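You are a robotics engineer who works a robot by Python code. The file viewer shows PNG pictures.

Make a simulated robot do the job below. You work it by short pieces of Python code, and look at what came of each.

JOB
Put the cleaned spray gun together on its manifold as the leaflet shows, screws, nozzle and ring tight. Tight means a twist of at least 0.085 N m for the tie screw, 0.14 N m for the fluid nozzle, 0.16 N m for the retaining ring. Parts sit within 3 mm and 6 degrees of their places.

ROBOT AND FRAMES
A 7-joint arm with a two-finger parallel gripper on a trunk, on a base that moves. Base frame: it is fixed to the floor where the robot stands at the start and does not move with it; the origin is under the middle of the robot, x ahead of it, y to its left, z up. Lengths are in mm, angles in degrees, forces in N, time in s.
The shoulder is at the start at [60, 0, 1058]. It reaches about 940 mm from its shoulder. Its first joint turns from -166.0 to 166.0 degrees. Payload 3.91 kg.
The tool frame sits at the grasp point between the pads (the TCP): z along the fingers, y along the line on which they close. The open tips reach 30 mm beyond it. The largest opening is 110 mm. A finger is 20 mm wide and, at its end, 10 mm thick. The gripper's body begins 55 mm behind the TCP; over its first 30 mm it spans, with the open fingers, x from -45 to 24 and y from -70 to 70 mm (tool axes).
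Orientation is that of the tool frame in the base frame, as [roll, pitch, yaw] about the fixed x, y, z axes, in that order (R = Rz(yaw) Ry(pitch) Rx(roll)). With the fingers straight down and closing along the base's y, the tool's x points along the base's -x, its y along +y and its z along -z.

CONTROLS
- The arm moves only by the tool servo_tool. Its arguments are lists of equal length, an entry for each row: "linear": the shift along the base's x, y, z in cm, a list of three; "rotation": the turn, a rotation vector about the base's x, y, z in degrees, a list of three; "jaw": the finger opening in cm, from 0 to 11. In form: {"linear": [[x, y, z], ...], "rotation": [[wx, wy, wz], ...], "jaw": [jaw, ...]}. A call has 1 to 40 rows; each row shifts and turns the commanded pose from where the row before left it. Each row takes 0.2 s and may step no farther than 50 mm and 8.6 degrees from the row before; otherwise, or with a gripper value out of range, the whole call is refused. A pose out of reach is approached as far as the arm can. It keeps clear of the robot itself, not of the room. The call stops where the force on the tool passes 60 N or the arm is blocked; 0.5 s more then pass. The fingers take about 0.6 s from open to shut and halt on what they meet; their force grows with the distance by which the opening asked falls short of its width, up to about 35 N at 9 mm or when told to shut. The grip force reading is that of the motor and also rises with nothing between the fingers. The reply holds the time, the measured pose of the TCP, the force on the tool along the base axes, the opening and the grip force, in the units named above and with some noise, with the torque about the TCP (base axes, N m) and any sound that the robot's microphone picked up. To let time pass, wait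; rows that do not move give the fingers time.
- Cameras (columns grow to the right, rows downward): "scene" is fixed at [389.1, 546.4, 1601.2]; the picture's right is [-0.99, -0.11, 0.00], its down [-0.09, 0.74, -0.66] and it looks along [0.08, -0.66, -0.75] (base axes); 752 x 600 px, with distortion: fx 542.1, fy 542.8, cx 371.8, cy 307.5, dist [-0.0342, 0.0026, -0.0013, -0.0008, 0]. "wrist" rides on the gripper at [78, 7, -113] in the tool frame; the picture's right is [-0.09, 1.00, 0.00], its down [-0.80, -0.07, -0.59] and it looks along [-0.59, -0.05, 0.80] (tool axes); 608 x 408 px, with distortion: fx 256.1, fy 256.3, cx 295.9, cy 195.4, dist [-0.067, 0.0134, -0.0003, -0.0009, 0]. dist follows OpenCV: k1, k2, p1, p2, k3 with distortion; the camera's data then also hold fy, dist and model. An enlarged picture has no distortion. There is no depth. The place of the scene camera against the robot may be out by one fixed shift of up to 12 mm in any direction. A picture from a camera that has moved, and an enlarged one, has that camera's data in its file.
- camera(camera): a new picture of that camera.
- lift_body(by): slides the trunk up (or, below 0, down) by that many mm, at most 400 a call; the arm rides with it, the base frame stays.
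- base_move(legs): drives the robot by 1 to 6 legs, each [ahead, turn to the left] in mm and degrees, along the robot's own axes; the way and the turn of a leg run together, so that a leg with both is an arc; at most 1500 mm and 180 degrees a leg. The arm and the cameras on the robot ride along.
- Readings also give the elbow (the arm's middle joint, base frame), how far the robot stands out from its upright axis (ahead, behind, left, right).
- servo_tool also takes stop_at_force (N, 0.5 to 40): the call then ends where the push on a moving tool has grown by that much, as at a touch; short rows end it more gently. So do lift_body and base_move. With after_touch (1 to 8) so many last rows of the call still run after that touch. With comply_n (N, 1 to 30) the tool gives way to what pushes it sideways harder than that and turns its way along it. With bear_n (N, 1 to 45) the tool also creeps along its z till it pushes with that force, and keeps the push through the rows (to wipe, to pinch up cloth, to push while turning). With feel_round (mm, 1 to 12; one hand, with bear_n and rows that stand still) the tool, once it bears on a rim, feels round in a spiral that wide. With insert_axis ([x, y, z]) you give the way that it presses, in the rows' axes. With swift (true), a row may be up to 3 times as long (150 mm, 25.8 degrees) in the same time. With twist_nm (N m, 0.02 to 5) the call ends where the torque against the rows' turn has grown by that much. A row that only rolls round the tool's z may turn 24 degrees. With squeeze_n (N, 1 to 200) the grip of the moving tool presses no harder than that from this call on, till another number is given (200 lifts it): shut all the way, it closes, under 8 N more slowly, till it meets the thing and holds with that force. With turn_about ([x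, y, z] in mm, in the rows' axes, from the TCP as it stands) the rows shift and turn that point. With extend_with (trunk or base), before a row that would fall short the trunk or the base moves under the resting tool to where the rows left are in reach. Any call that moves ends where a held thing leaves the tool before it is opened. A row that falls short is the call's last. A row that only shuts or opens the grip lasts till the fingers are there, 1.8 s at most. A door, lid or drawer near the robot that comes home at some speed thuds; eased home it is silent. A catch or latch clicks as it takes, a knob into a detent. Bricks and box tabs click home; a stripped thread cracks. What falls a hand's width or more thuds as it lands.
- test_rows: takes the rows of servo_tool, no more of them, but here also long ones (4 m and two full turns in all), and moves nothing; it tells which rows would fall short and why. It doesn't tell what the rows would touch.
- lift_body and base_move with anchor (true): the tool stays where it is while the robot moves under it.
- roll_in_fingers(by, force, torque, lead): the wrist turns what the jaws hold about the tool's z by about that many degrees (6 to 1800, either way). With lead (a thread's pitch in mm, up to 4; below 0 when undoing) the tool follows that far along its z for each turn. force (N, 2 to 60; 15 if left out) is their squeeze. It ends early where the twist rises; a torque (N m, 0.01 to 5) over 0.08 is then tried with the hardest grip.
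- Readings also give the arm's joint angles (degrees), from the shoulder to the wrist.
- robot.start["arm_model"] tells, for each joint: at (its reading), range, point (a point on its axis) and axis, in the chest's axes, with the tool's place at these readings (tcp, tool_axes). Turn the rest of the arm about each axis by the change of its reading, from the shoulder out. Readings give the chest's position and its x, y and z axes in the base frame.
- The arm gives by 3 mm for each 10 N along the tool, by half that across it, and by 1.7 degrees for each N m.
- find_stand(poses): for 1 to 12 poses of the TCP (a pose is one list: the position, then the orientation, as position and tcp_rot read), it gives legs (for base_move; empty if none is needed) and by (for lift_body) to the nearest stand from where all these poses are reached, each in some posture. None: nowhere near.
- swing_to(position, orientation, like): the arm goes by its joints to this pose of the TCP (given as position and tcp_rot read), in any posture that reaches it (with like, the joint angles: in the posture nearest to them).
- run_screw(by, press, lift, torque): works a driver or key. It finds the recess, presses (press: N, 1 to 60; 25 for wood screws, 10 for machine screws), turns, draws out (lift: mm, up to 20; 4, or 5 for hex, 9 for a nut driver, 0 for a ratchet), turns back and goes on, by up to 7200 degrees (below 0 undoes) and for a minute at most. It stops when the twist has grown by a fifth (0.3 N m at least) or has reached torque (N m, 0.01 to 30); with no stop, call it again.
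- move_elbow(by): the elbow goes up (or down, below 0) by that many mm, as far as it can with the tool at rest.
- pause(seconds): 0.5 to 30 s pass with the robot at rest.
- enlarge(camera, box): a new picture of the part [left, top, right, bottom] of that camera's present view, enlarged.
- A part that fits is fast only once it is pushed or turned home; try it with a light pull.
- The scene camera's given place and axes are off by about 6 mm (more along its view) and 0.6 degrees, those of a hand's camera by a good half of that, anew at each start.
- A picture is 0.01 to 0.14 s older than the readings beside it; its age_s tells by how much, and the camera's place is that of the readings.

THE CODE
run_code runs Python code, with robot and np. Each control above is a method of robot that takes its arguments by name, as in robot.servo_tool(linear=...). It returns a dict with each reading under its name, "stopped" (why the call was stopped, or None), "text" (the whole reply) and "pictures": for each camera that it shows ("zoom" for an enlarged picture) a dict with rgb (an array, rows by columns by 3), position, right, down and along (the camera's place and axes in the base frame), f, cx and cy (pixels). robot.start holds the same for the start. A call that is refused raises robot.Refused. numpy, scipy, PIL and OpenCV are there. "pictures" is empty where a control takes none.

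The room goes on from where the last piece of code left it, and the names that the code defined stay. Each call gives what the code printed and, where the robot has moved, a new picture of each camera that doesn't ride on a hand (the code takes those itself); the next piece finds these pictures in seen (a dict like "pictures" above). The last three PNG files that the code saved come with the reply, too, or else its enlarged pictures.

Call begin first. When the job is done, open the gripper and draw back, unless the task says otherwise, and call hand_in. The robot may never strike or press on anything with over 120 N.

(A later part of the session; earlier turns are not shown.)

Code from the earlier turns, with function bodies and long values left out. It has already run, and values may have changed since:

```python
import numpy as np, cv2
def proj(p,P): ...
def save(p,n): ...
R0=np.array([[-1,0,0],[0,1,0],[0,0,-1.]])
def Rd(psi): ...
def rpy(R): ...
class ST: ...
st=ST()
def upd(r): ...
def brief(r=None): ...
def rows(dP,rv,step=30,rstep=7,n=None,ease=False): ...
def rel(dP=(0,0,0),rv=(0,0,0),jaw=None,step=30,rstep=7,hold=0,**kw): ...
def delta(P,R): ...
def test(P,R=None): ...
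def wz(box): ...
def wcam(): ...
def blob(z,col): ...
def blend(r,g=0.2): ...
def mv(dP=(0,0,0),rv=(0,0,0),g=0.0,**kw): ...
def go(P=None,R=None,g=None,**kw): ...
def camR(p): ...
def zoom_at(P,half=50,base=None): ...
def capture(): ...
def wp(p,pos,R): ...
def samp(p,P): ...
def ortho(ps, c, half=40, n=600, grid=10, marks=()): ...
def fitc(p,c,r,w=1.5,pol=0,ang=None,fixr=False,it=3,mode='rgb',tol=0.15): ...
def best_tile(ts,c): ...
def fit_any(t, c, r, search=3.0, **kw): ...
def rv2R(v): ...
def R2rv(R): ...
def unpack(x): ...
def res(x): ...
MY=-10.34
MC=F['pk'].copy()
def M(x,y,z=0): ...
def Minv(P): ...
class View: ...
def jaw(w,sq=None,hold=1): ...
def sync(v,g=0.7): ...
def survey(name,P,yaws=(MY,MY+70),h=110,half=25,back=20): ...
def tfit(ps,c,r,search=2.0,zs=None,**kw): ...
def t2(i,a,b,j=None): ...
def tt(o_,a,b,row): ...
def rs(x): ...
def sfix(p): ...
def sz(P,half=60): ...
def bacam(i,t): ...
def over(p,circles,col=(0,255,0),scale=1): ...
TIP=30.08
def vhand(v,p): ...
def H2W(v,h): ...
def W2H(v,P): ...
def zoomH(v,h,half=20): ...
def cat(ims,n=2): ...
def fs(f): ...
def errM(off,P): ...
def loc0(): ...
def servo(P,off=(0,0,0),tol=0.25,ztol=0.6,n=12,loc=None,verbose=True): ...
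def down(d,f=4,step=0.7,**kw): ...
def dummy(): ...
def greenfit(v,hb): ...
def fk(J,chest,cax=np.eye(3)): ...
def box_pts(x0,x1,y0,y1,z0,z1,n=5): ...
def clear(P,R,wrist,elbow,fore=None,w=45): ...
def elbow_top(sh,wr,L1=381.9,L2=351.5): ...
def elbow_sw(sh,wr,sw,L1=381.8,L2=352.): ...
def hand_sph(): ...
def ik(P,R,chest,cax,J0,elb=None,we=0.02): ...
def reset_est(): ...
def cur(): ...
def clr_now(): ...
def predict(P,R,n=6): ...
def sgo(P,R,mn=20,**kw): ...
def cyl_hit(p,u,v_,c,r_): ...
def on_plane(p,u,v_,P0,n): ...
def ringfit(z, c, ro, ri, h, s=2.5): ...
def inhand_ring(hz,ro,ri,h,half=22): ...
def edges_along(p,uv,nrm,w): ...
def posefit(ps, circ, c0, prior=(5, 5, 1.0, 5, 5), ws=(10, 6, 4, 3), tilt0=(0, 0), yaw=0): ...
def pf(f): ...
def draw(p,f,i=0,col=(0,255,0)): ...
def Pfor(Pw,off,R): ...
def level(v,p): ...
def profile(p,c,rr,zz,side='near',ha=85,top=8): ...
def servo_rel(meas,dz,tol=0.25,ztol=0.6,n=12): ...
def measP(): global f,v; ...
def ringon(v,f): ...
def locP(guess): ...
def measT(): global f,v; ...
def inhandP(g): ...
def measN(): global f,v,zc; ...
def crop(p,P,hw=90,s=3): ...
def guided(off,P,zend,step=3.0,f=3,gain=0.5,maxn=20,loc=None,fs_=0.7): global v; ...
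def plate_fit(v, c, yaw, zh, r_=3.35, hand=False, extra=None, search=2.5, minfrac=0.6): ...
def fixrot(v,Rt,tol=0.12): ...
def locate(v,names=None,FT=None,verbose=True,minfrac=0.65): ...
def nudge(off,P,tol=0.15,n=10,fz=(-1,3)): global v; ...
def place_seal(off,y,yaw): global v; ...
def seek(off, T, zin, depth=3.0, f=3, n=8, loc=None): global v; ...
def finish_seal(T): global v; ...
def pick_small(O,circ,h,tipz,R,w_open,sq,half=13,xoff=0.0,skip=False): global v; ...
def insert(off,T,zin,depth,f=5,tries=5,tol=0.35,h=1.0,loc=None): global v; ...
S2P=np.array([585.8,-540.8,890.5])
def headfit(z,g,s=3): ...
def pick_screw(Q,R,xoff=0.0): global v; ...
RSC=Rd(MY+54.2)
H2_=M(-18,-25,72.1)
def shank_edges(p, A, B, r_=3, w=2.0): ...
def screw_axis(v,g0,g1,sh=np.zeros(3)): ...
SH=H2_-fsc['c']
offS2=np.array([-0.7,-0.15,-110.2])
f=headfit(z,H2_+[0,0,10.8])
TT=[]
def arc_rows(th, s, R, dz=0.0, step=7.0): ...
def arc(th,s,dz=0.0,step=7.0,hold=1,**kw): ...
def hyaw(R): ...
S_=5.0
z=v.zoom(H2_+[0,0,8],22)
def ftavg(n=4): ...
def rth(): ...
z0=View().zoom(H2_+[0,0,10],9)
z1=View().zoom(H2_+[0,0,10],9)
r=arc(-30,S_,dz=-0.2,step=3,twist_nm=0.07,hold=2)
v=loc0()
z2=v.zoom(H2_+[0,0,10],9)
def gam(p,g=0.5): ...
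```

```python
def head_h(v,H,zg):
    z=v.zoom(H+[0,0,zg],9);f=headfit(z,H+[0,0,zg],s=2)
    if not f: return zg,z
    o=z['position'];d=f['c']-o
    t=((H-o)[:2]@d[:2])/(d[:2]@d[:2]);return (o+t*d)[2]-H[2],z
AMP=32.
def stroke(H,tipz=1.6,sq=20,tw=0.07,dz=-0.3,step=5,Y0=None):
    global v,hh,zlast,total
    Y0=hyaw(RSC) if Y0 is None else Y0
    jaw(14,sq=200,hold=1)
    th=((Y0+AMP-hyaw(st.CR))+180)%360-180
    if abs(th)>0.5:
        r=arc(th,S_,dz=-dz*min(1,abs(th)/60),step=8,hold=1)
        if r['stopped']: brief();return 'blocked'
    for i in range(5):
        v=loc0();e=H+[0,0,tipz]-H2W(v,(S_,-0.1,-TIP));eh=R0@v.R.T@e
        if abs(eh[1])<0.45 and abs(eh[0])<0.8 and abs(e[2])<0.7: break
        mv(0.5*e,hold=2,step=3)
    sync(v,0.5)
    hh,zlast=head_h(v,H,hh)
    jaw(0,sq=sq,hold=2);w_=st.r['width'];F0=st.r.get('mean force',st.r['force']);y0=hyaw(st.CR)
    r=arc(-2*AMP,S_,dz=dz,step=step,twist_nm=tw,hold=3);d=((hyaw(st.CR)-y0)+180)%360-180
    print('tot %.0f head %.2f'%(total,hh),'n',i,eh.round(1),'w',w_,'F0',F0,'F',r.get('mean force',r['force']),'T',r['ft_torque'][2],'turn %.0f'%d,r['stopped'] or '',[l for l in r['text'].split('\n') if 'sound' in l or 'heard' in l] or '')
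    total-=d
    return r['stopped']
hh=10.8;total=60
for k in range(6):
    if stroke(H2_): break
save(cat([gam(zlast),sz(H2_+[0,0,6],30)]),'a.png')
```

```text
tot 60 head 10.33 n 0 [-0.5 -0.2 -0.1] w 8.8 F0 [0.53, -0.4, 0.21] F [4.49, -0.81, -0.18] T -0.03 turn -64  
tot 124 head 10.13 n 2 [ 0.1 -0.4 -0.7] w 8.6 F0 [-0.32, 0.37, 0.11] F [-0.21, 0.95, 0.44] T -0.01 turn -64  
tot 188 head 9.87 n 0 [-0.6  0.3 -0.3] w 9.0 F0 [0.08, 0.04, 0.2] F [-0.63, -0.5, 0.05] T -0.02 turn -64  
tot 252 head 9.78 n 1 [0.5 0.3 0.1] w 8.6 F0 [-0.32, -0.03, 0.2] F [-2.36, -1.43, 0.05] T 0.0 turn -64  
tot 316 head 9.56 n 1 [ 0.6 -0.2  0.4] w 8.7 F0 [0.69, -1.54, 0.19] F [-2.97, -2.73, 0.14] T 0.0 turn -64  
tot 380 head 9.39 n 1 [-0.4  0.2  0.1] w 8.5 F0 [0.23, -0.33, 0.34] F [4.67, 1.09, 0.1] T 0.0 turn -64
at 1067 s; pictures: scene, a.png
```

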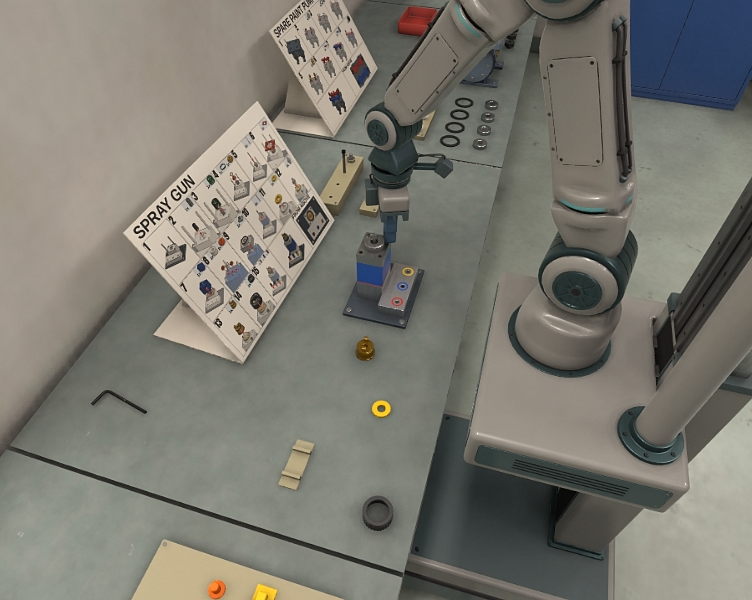

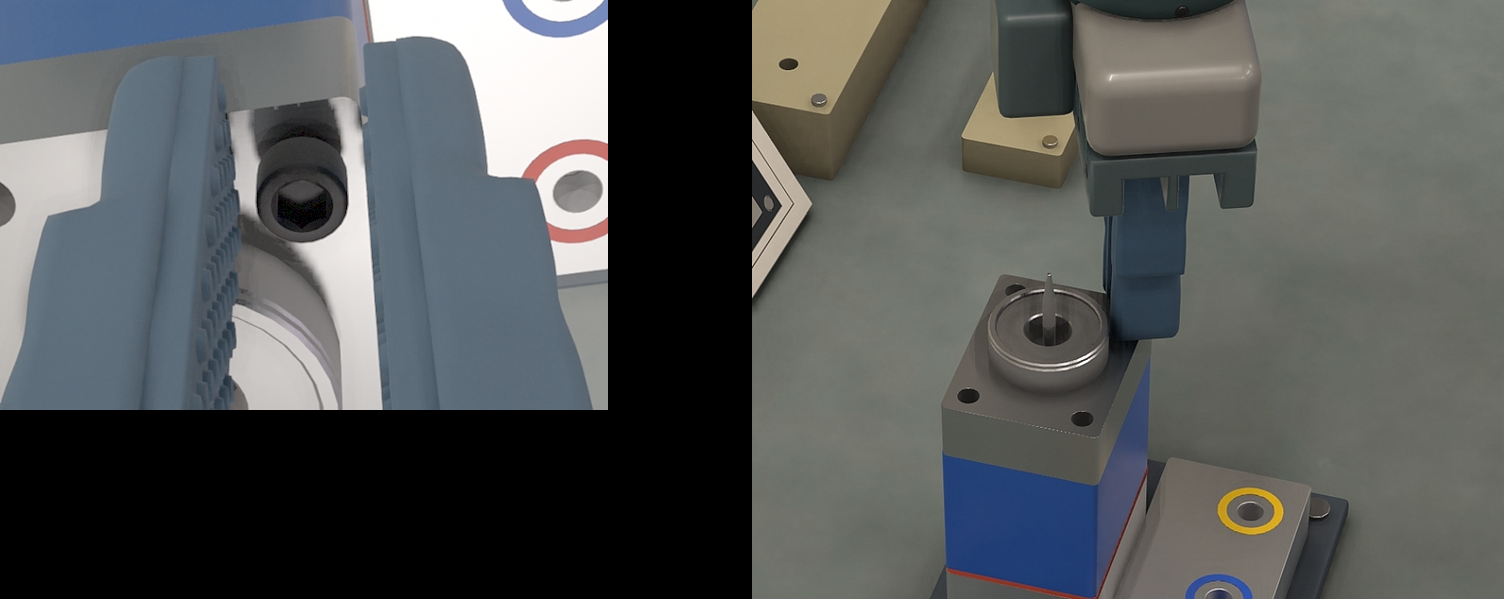

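```python
for k in range(14):
    if stroke(H2_,tipz=1.5): break
save(cat([gam(zlast),sz(H2_+[0,0,6],30)]),'a.png')
```

```text
tot 444 head 9.19 n 3 [-0.5  0.3  0.4] w 8.9 F0 [-0.23, 0.33, 0.23] F [0.46, -2.25, -0.3] T -0.04 turn -64  
tot 508 head 9.05 n 0 [-0.3  0.3  0.3] w 8.7 F0 [-0.13, -0.34, 0.24] F [0.46, -2.86, -0.17] T -0.01 turn -64  
tot 572 head 8.84 n 2 [-0.4 -0.3 -0.1] w 8.8 F0 [0.56, -0.14, -0.03] F [4.45, -0.52, -0.38] T -0.01 turn -64  
tot 636 head 9.74 n 4 [-0.   0.5 -0.2] w 9.0 F0 [-0.26, -0.24, 0.33] F [2.41, -1.99, 0.23] T -0.04 turn -64  
tot 700 head 6.82 n 4 [-0.5 -0.6  0.5] w 9.0 F0 [1.91, 0.01, 0.21] F [2.82, -3.45, -0.34] T -0.02 turn -64  
tot 764 head 8.35 n 3 [ 0.   0.1 -0.1] w 9.0 F0 [-0.04, -0.11, 0.06] F [0.38, 1.59, -0.45] T 0.07 turn -64  
tot 828 head 8.13 n 2 [ 0.4 -0.2  0.2] w 8.9 F0 [0.18, -0.18, -0.23] F [-1.11, 3.96, -0.15] T 0.04 turn -64  
tot 892 head 7.95 n 4 [-0.5 -0.4 -0.3] w 9.1 F0 [0.78, -0.16, 0.12] F [2.26, 1.66, -0.15] T -0.01 turn -64  
tot 956 head 7.63 n 4 [0.3 0.5 0.1] w 9.1 F0 [1.83, -0.12, 0.12] F [-0.48, 1.0, 0.16] T 0.01 turn -64  
tot 1020 head 7.68 n 1 [-0.  -0.2  0.3] w 8.9 F0 [0.4, -0.18, 0.32] F [-0.98, 1.18, -0.08] T 0.0 turn -64  
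tot 1084 head 7.47 n 0 [0.2 0.1 0.1] w 9.2 F0 [-0.11, 0.02, 0.44] F [-2.53, -2.28, -0.25] T -0.01 turn -64  
tot 1148 head 7.27 n 0 [ 0.3  0.2 -0.2] w 9.3 F0 [-0.08, -0.22, 0.55] F [-0.43, -2.3, 0.11] T -0.03 turn -64  
tot 1212 head 6.33 n 4 [-0.1 -0.9  0.3] w 9.3 F0 [-0.12, 0.04, 0.26] F [-1.22, 2.95, -0.1] T 0.02 turn -64  
tot 1276 head 7.02 n 2 [0.1 0.3 0.3] w 9.2 F0 [-0.01, 0.1, -0.14] F [0.06, -2.82, 0.28] T -0.05 turn -64
at 1197 s; pictures: scene, a.png
```

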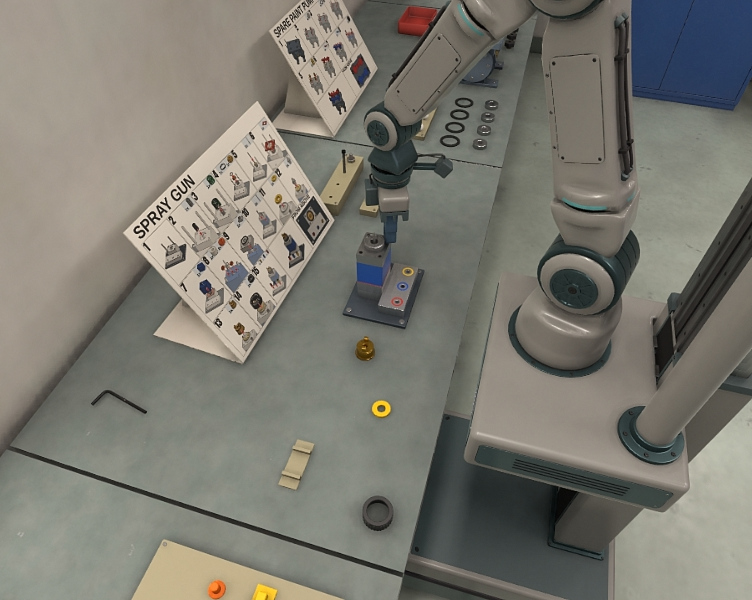

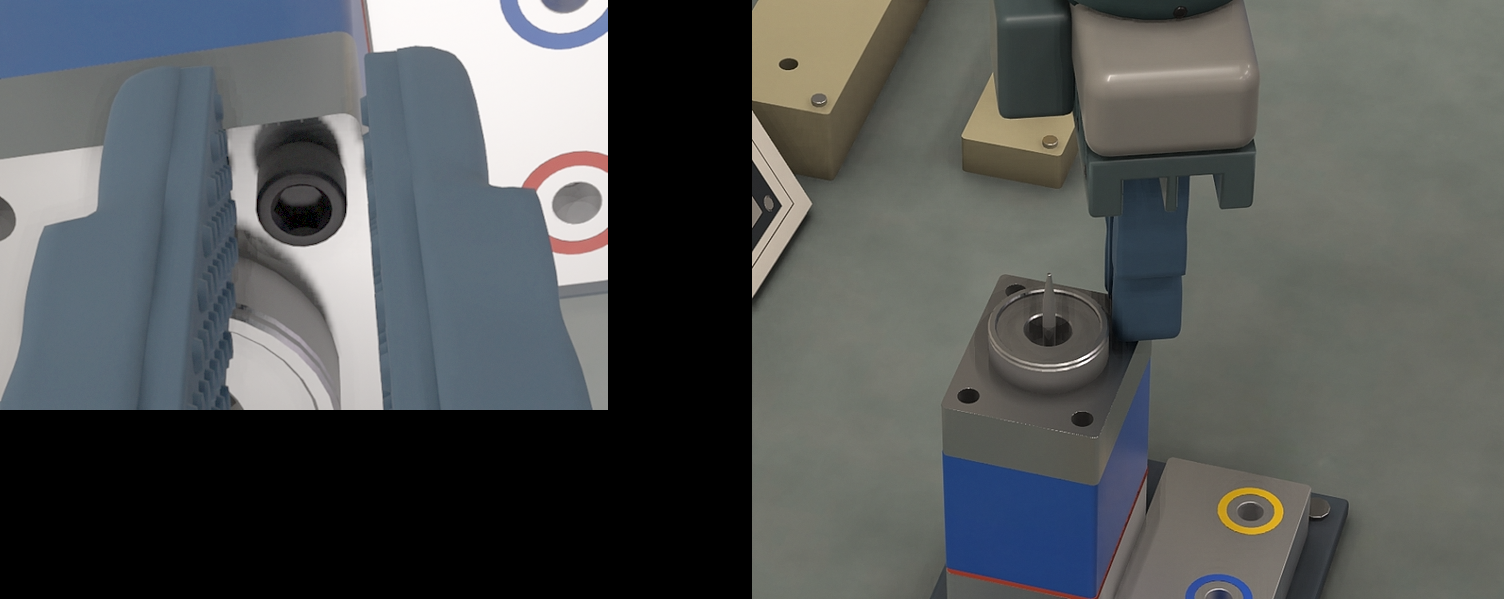

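```python
for k in range(8):
    if stroke(H2_,tipz=1.3,step=2,tw=0.06,sq=25,dz=-0.2): break
brief();print(ftavg(6),rth())
save(cat([gam(zlast),sz(H2_+[0,0,6],30)]),'a.png')
```

```text
tot 1340 head 6.68 n 1 [-0.6 -0.2  0.6] w 9.0 F0 [-0.05, 0.15, -0.2] F [1.96, -2.58, 0.02] T 0.01 turn -64  
tot 1404 head 6.56 n 0 [-0.2 -0.1  0.2] w 8.8 F0 [-0.11, -0.2, -0.2] F [2.2, -1.72, 0.01] T 0.04 turn -64  
tot 1468 head 6.47 n 1 [-0.3 -0.4 -0.5] w 8.8 F0 [1.95, -0.15, 0.4] F [0.39, -2.43, 0.4] T 0.0 turn -64  
tot 1532 head 6.20 n 0 [-0.8  0.1 -0.3] w 8.7 F0 [0.12, 0.32, 0.43] F [0.82, -2.46, 0.05] T 0.01 turn -64  
tot 1596 head 5.97 n 0 [-0.7 -0.2 -0. ] w 8.3 F0 [1.58, 0.06, 0.12] F [3.13, -4.0, 0.32] T 0.02 turn -64  
tot 1660 head 5.90 n 2 [-0.4  0.1 -0.4] w 8.3 F0 [-0.14, -0.06, -0.06] F [3.19, 1.2, -0.29] T 0.01 turn -64  
tot 1724 head 5.92 n 0 [0.3 0.4 0.5] w 8.1 F0 [-0.31, 0.02, 0.18] F [2.92, -1.8, -0.11] T 0.03 turn -64  
tot 1788 head 6.02 n 4 [-0.4  0.3 -0.5] w 8.6 F0 [-0.39, -0.24, -0.04] F [-1.4, 0.4, -0.3] T 0.0 turn -29 stopped in row 15: the torque grew by the amount asked; the commanded pose is now the measured one 
t=1294.2 P=[450.5, -214.9, 953.8] rot=[-179.7, 0.2, -133.1] F=[-1.4, 0.4, -0.3] T=[-0.02, 0.05, 0.0] w=8.6 g=24.5 J=[24.1, 12.6, 2.0, 132.9, -0.6, 34.2, -78.6] STOP:stopped in row 15: the torque grew by the amount asked; the commanded pose is now the measured one ["joints allow a turn about the tool's z of: [320.0, -160.0]", 'stopped in row 15: the torque grew by the amount asked; the commanded pose is now the measured one']
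(array([-0.002,  0.022,  0.012]), array([-0.19, -0.52,  0.25])) 3.0400929559268093
at 1297 s; pictures: scene, a.png
```

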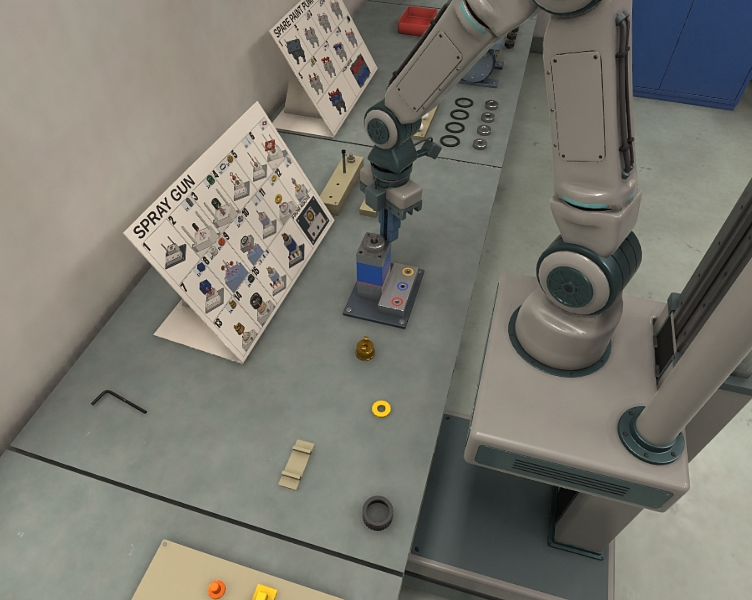

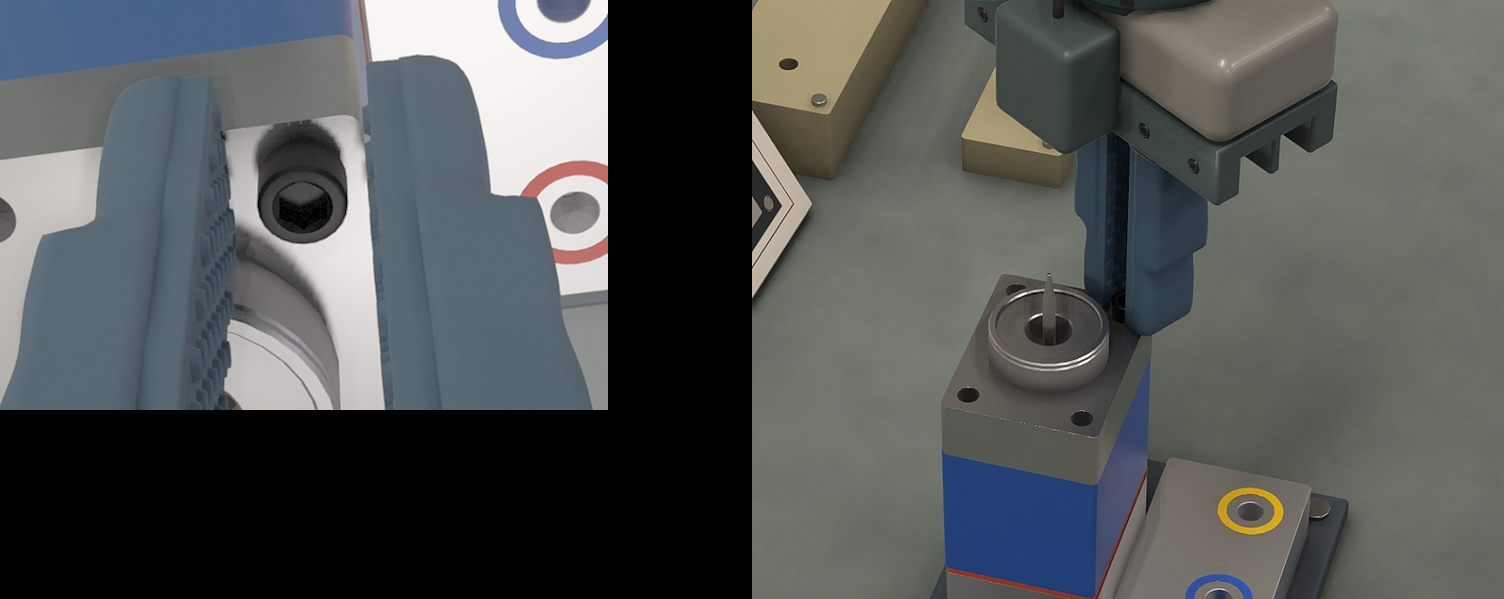

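```python
st.C=st.P.copy()
ims=[]
jaw(0,sq=35,hold=2)
for k in range(8):
    r=arc(-3,S_,step=1,hold=2);T,F=ftavg(6);v=View();z=zoomH(v,(5,0,-25.5),5)
    Fh=R0@v.R.T@F
    print(k,round(rth(),1),T,F,'T about screw %.3f'%(T[2]-0.005*Fh[1]),st.r['width'],st.r['gripper_force'],[l for l in r['text'].split('\n') if 'sound' in l or 'heard' in l] or '')
    ims.append(gam(z,0.4)[100:310,200:410])
    if T[2]>0.09: break
save(cv2.resize(cat(ims,4),None,fx=2,fy=2),'a.png')
```

```text
0 0.0 [-0.005  0.023  0.013] [-0.72  0.43 -2.99] T about screw 0.009 8.6 24.3 
1 -3.0 [0.    0.048 0.017] [-0.72  0.74 -2.88] T about screw 0.012 8.6 25.0 
2 -6.0 [0.003 0.038 0.038] [-0.46  0.52  0.03] T about screw 0.035 7.9 22.9 
3 -9.0 [ 0.027 -0.06   0.017] [2.56 0.57 0.06] T about screw 0.022 7.9 22.6 
4 -12.0 [ 0.008  0.032 -0.   ] [-0.63  0.31 -0.12] T about screw -0.003 7.9 23.3 
5 -15.0 [-0.085  0.005 -0.003] [-0.43 -2.71 -0.25] T about screw 0.008 7.9 22.8 
6 -18.0 [-0.023 -0.018 -0.002] [ 1.76 -2.04  0.11] T about screw 0.011 7.9 23.3 
7 -21.0 [-0.04  -0.002  0.007] [-0.48 -2.82  0.24] T about screw 0.019 7.9 22.6
at 1331 s; pictures: scene, a.png
```

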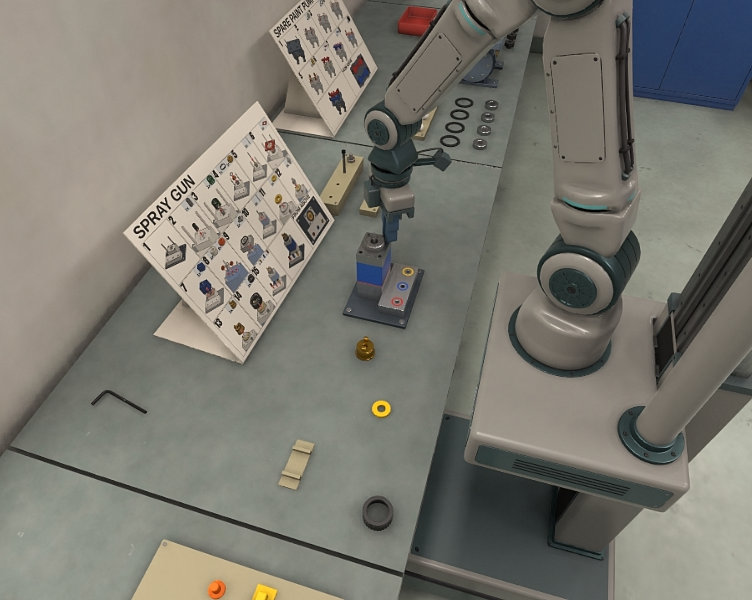

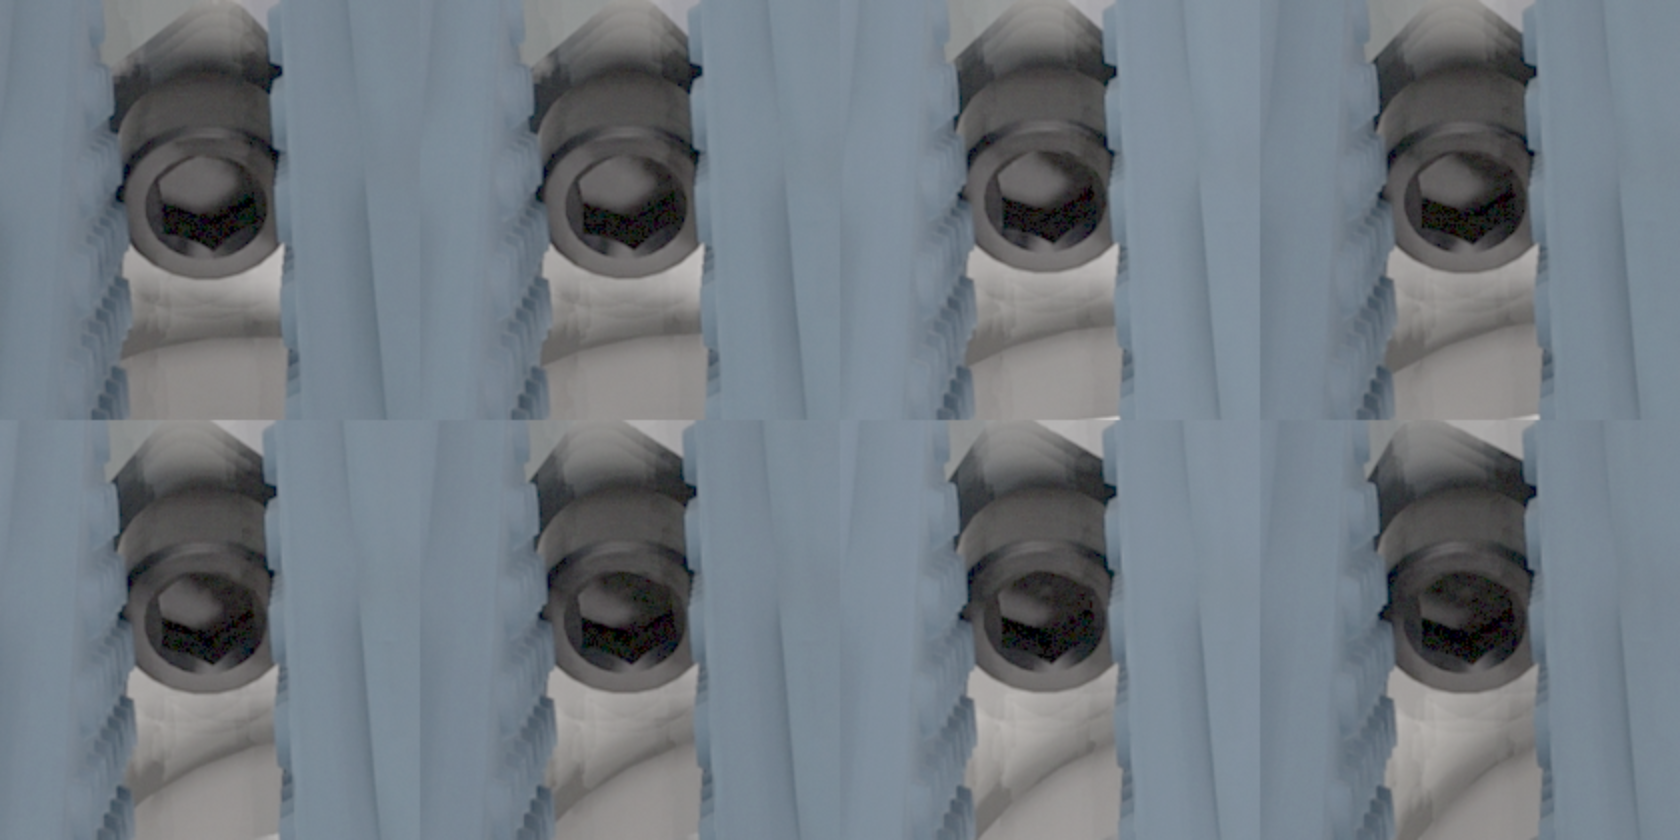

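```python
total=1788+29+24
for k in range(4):
    if stroke(H2_,tipz=1.2,step=2,tw=0.07,sq=200,dz=-0.2): break
brief();print(ftavg(6),rth())
save(cat([gam(zlast),sz(H2_+[0,0,6],30)]),'a.png')
```

```text
tot 1841 head 6.09 n 0 [-0.2 -0.2 -0.5] w 8.5 F0 [0.46, 0.02, -0.06] F [0.8, -0.3, -0.3] T 0.0 turn -12 stopped in row 8: the torque grew by the amount asked; the commanded pose is now the measured one 
t=1338.3 P=[453.4, -214.6, 953.3] rot=[-179.8, 0.3, -116.5] F=[0.8, -0.3, -0.3] T=[0.02, 0.0, 0.0] w=8.5 g=35.2 J=[27.2, 12.9, 5.3, 132.6, -1.4, 34.3, -94.5] STOP:stopped in row 8: the torque grew by the amount asked; the commanded pose is now the measured one ["joints allow a turn about the tool's z of: [330.0, -140.0]", 'stopped in row 8: the torque grew by the amount asked; the commanded pose is now the measured one']
(array([ 0.002, -0.008,  0.008]), array([-0.2 , -0.16,  0.32])) 19.640016390368032
at 1341 s; pictures: scene, a.png
```

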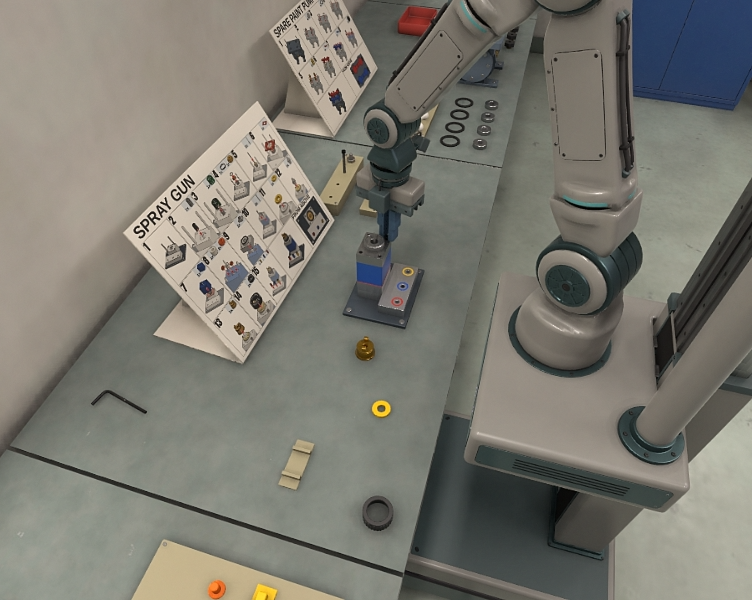

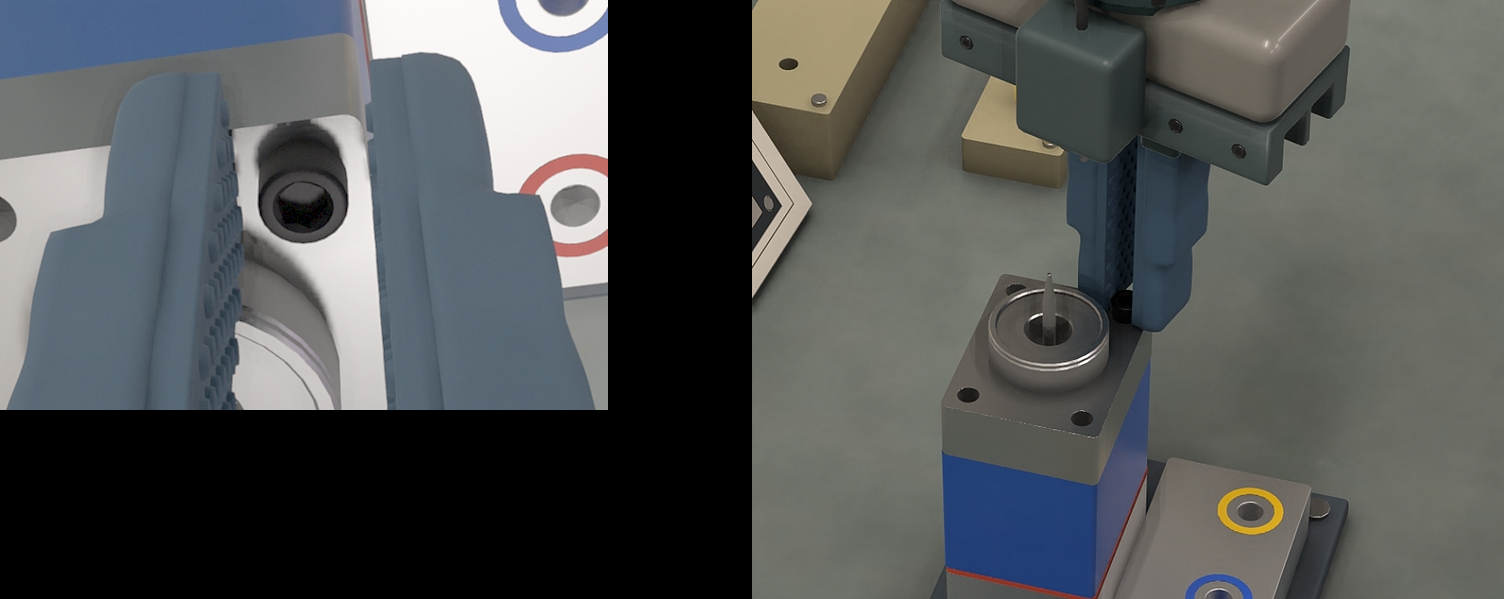

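```python
def hexview(z,c,half=7,n=350):
    # top-down rectification (world axes: x right, y up) of the plane through c
    g=np.linspace(-half,half,n);X,Y=np.meshgrid(g,-g)
    P=np.c_[X.ravel()+c[0],Y.ravel()+c[1],np.full(X.size,c[2])];uv=proj(z,P).astype(np.float32)
    return cv2.remap(z['rgb'],uv[:,0].reshape(n,n),uv[:,1].reshape(n,n),cv2.INTER_CUBIC)
v=loc0();z=v.zoom(H2_+[0,0,6],6)
a=hexview(zlast,H2_+[0,0,6]);b=hexview(z,H2_+[0,0,6])
save(cat([gam(a,0.35),gam(b,0.35),cv2.resize(gam(zlast,0.35)[100:310,200:410],(630,630)),cv2.resize(gam(z,0.35)[100:310,200:410],(630,630))]),'a.png')
```

```text
at 1341 s; pictures: a.png
```

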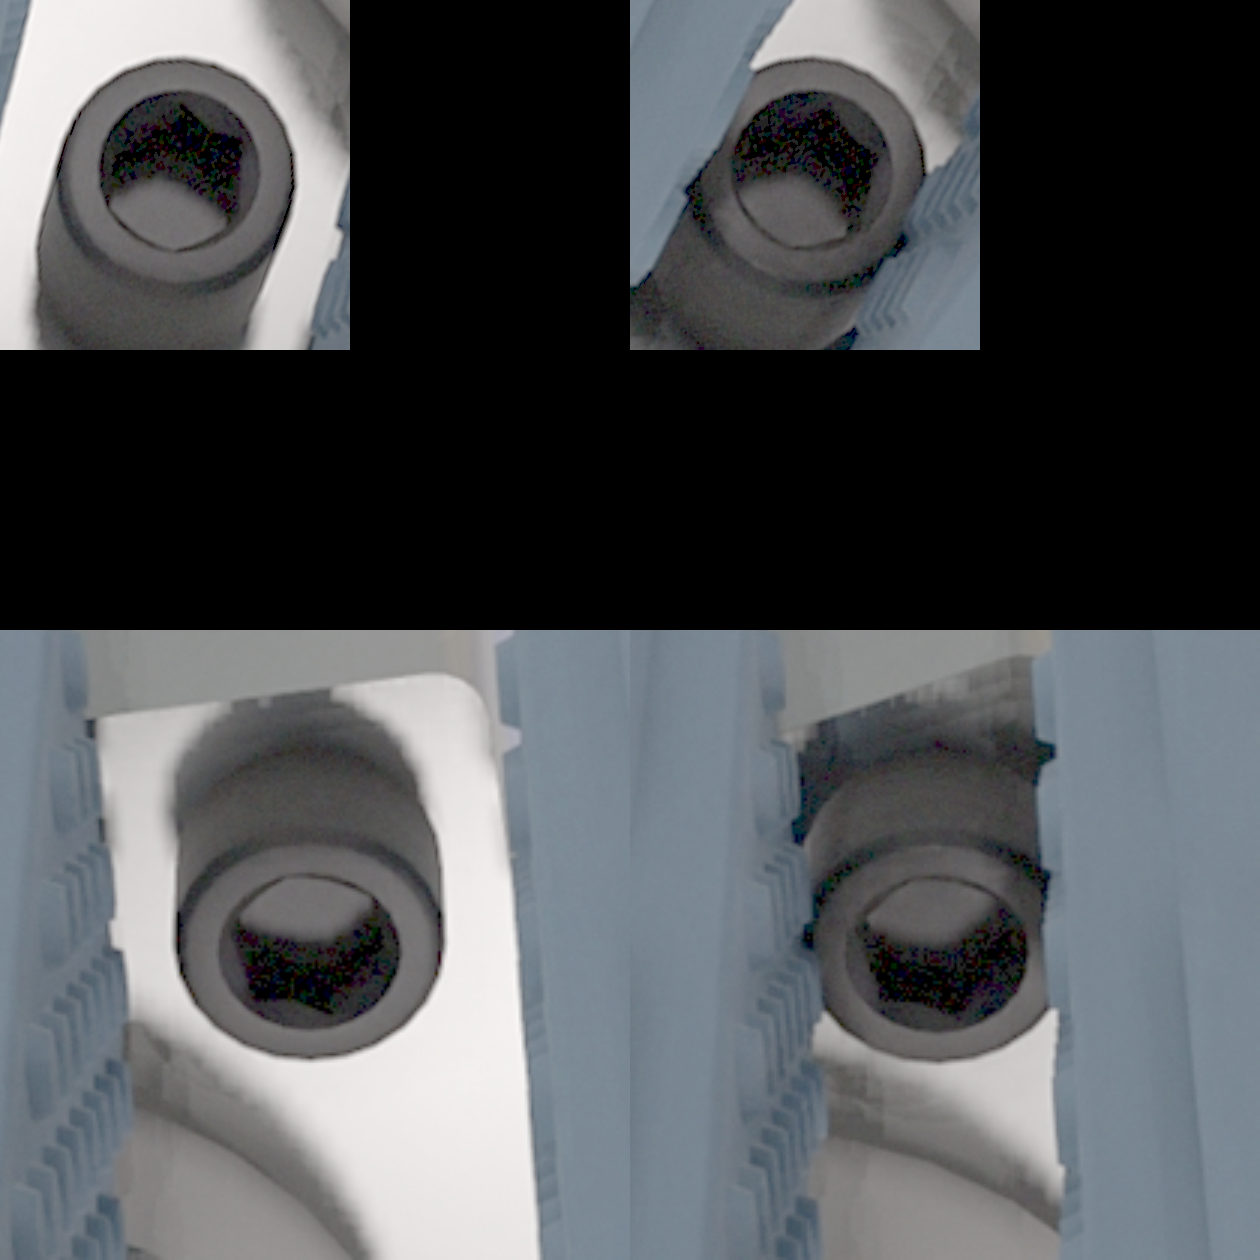

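```python
def snd(r): return [l for l in r['text'].split('\n') if 'sound' in l or 'heard' in l or 'crack' in l] or ''
def hexpic(H):
    v=loc0();z=v.zoom(H+[0,0,6],6);return gam(hexview(z,H+[0,0,6]),0.35)
ims=[hexpic(H2_)]
for tw in (0.07,0.09,0.11):
    st.C=st.P.copy();y0=rth();th=max(-32-y0,-40)
    if th>-3: break
    r=arc(th,S_,step=1.5,twist_nm=tw,hold=2);print(tw,'turned %.1f'%(rth()-y0),r['stopped'],r['ft_torque'],r['force'],r['width'],r['gripper_force'],snd(r));ims.append(hexpic(H2_))
save(cat(ims,4),'a.png')
```

```text
0.07 turned -0.3 stopped in row 2: the torque grew by the amount asked; the commanded pose is now the measured one [0.02, 0.02, 0.0] [-0.3, 0.0, -0.5] 8.5 35.3 
0.09 turned -1.2 stopped in row 3: the torque grew by the amount asked; the commanded pose is now the measured one [0.0, -0.01, -0.01] [-0.1, 0.1, -1.0] 8.5 34.9 
0.11 turned -2.2 stopped in row 3: the torque grew by the amount asked; the commanded pose is now the measured one [0.0, 0.0, -0.04] [-0.1, 0.1, -0.3] 8.5 35.6
at 1344 s; pictures: scene, a.png
```

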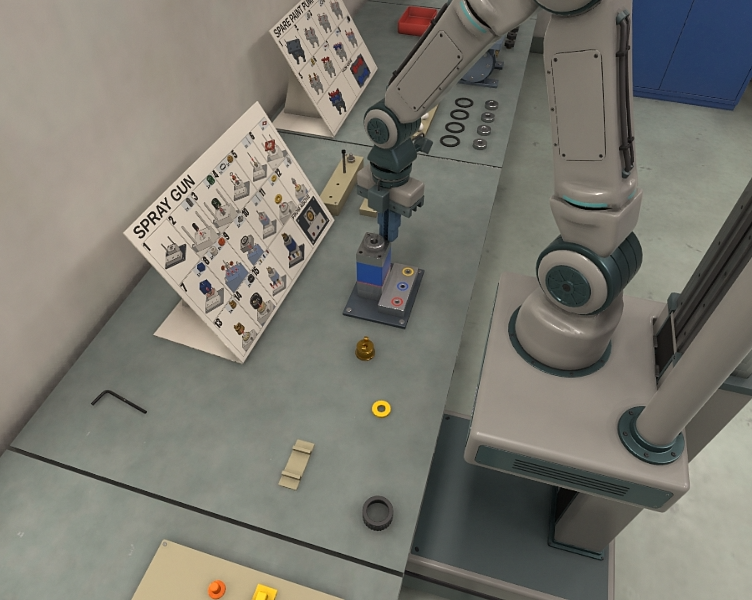

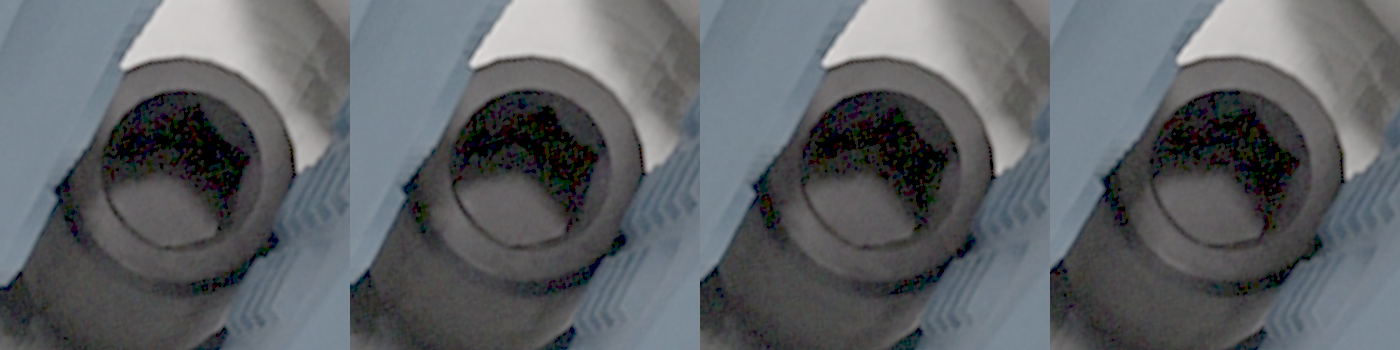

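```python
ims=[hexpic(H2_)]
for k in range(3):
    st.C=st.P.copy()
    r=arc(-2,S_,step=1,hold=0);TT=[r['ft_torque'][2]];t0=r['clock']
    for i in range(6):
        r2=upd(robot.pause(seconds=0.5));TT.append(r2['ft_torque'][2])
    print(round(rth(),1),TT,r2['mean force'],snd(r),r2['tcp_rot']);ims.append(hexpic(H2_))
    if np.mean(TT[:3])>0.13: break
save(cat(ims,4),'a.png')
```

```text
13.9 [0.1, 0.03, 0.04, 0.02, 0.03, 0.01, 0.01] [-0.26, 0.09, 0.34]  [-179.7, 0.3, -122.2]
11.9 [0.09, 0.04, 0.07, 0.07, 0.03, 0.04, 0.03] [2.14, 2.69, 0.61]  [-179.8, 0.4, -124.0]
9.9 [0.09, 0.04, 0.02, 0.04, 0.03, 0.01, 0.0] [-0.94, 2.76, 0.63]  [-179.8, 0.3, -125.9]
at 1355 s; pictures: scene, a.png
```

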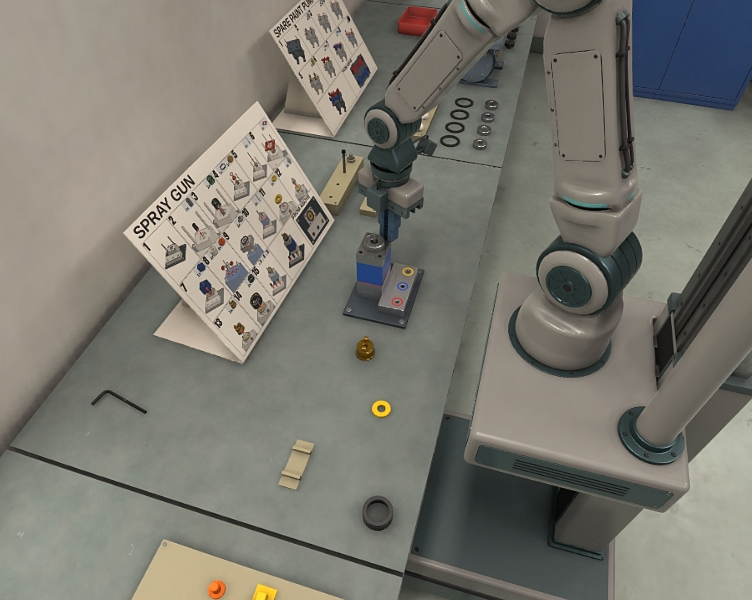

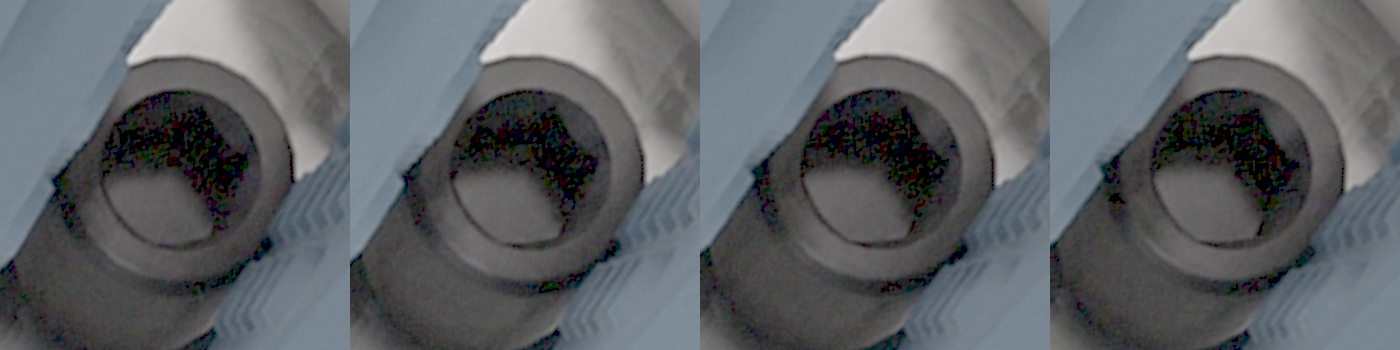

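```python
ims=[hexpic(H2_)]
for tw in (0.14,0.14,0.14):
    st.C=st.P.copy();y0=rth();th=max(-32-y0,-30)
    if th>-3: break
    r=arc(th,S_,step=0.8,twist_nm=tw,hold=1);print(tw,'turned %.1f'%(rth()-y0),r['stopped'],r['ft_torque'],r['force'],r['width'],r['gripper_force'],snd(r));ims.append(hexpic(H2_))
    robot.pause(seconds=1)
save(cat(ims,4),'a.png')
```

```text
0.14 turned -30.0 None [0.0, 0.06, 0.06] [-0.3, -2.9, 0.0] 8.6 35.1 
0.14 turned -11.9 None [-0.04, 0.04, 0.04] [0.4, -3.2, 0.2] 8.7 34.4
at 1375 s; pictures: scene, a.png
```

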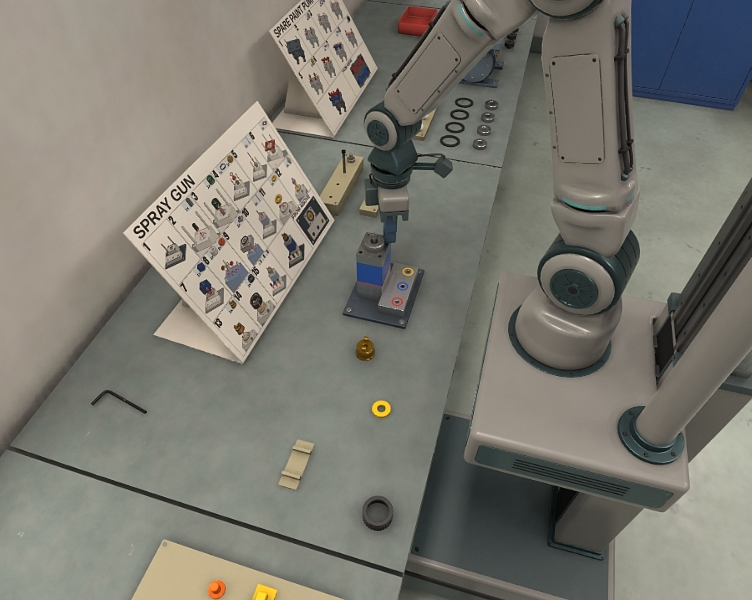

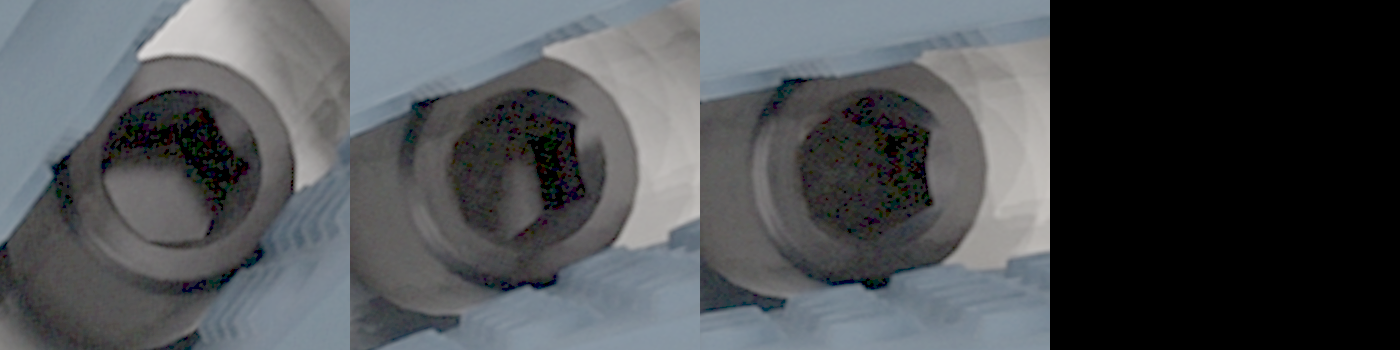

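```python
KNOWN=('clock','position','tcp_rot','force','ft_torque','width','gripper_force','joint angles','elbow','trunk travel left (down, up)','robot x, y, heading','stands out','chest position','chest axes','mean force',"joints allow a turn about the tool's z of")
def snd(r): return [l for l in r['text'].split('\n') if l.split(':')[0] not in KNOWN and not l.startswith('stopped in row')] or ''
def regrip(H,tipz=1.2,Y0=None,sq=200,amp=AMP):
    global v,hh,zlast
    Y0=hyaw(RSC) if Y0 is None else Y0
    jaw(14,sq=200,hold=1)
    th=((Y0+amp-hyaw(st.CR))+180)%360-180
    if abs(th)>0.5: r=arc(th,S_,step=8,hold=1)
    for i in range(7):
        v=loc0();e=H+[0,0,tipz]-H2W(v,(S_,-0.1,-TIP));eh=R0@v.R.T@e
        if abs(eh[1])<0.35 and abs(eh[0])<0.6 and abs(e[2])<0.6: break
        mv(0.5*e,hold=2,step=3)
    sync(v,0.5);hh,zlast=head_h(v,H,6.0)
    jaw(0,sq=sq,hold=3);print('head %.2f'%hh,eh.round(1),st.r['width'],st.r.get('mean force'))
def bracket(tws,Y0=None,mx=8,step=0.8):
    Y0=hyaw(RSC) if Y0 is None else Y0
    for tw in tws:
        robot.pause(seconds=2.5);T0,F0=ftavg(3)
        y0=((hyaw(st.CR)-Y0)+180)%360-180;th=max(-AMP-y0,-mx)
        if th>-3: print('end of stroke');return None
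        r=arc(th,S_,step=step,twist_nm=tw,hold=0);y1=((hyaw(st.CR)-Y0)+180)%360-180
        print(tw,'T0',T0[2],'turned %.1f'%(y1-y0),'STOP' if r['stopped'] else 'ran',r['ft_torque'],r['force'],snd(r))
        if r['stopped']: st.C=st.P.copy()
        else: return tw
regrip(H2_);ims=[hexpic(H2_)]
print(bracket([0.06,0.08,0.09,0.10,0.11,0.12,0.13,0.14,0.15]));ims.append(hexpic(H2_));print(rth())
save(cat(ims,4),'a.png')
```

```text
head 6.06 [-0.5  0.  -0.6] 8.7 [0.0, -0.08, 0.27]
0.06 T0 0.053 turned -0.4 STOP [0.05, 0.04, 0.0] [-0.5, -1.4, 0.0] 
0.08 T0 0.04 turned -0.6 STOP [0.01, -0.05, -0.06] [-0.1, 1.3, 0.1] 
0.09 T0 -0.013 turned -0.4 STOP [0.01, 0.0, -0.02] [0.6, 1.3, 0.0] 
0.1 T0 0.02 turned -0.8 STOP [0.03, 0.0, -0.02] [-0.2, -0.6, 0.3] 
0.11 T0 -0.007 turned -0.4 STOP [0.02, -0.06, -0.04] [1.2, 0.2, 0.7] 
0.12 T0 0.03 turned -0.7 STOP [0.0, -0.04, -0.04] [0.7, -0.4, -0.2] 
0.13 T0 0.02 turned -3.9 STOP [0.0, -0.01, 0.0] [0.7, -0.3, 0.3] 
0.14 T0 0.027 turned -8.0 ran [0.0, 0.02, 0.13] [0.7, 0.5, 0.2] 
0.14
16.7401885033064
at 1423 s; pictures: scene, a.png
```

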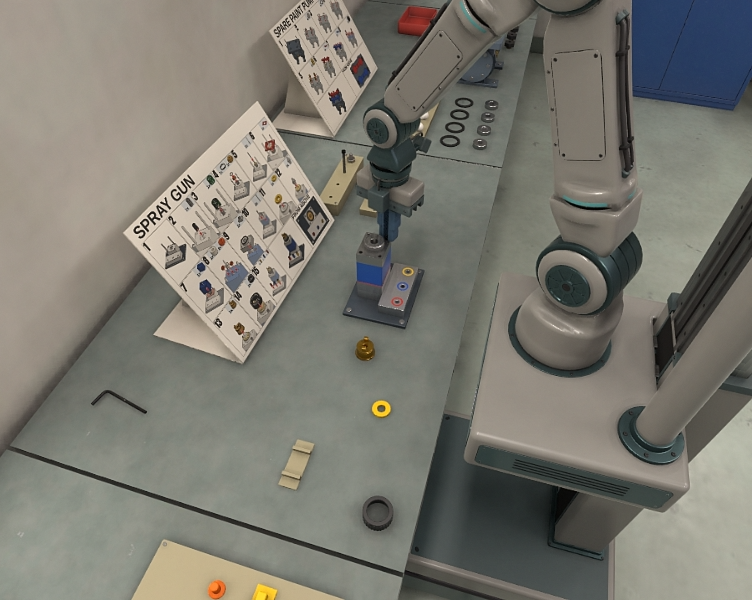

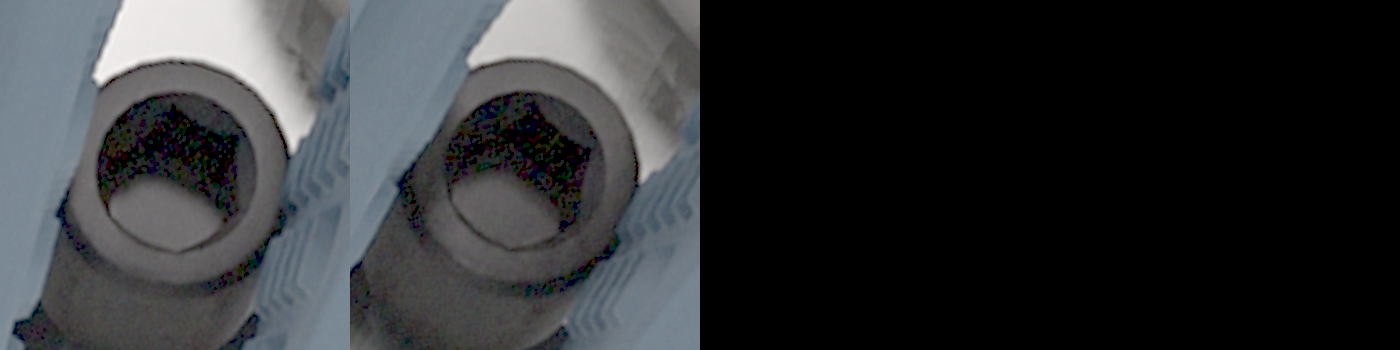

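```python
jaw(16,sq=200,hold=2)
mv((0,0,25),step=8,hold=1);mv((0,0,75),hold=1)
v=loc0();z=v.zoom(M(0,0,75),35)
print(Minv(v.P));
try:
    f=plate_fit(v,M(0,0,72.1),MY,72.1+MC[2]);print(f)
except Exception as e: print('pf',e)
print(S2P, offS2, SH)
save(cat([z,sz(M(0,0,70),40)]),'a.png')
```

```text
[-20.12271811 -27.06648295 203.49817767]
plate [(18, -25)] c [ 475.59 -190.14  921.43] yaw -10.37 tilt [-0. -0.] cost 0.0
[ 475.58624366 -190.14263798  921.4273553   -10.37199225   -0.00000337
   -0.0000016 ]
[ 585.8 -540.8  890.5] [  -0.7    -0.15 -110.2 ] [-0.3328839   0.79710677  0.        ]
at 1427 s; pictures: scene, a.png
```

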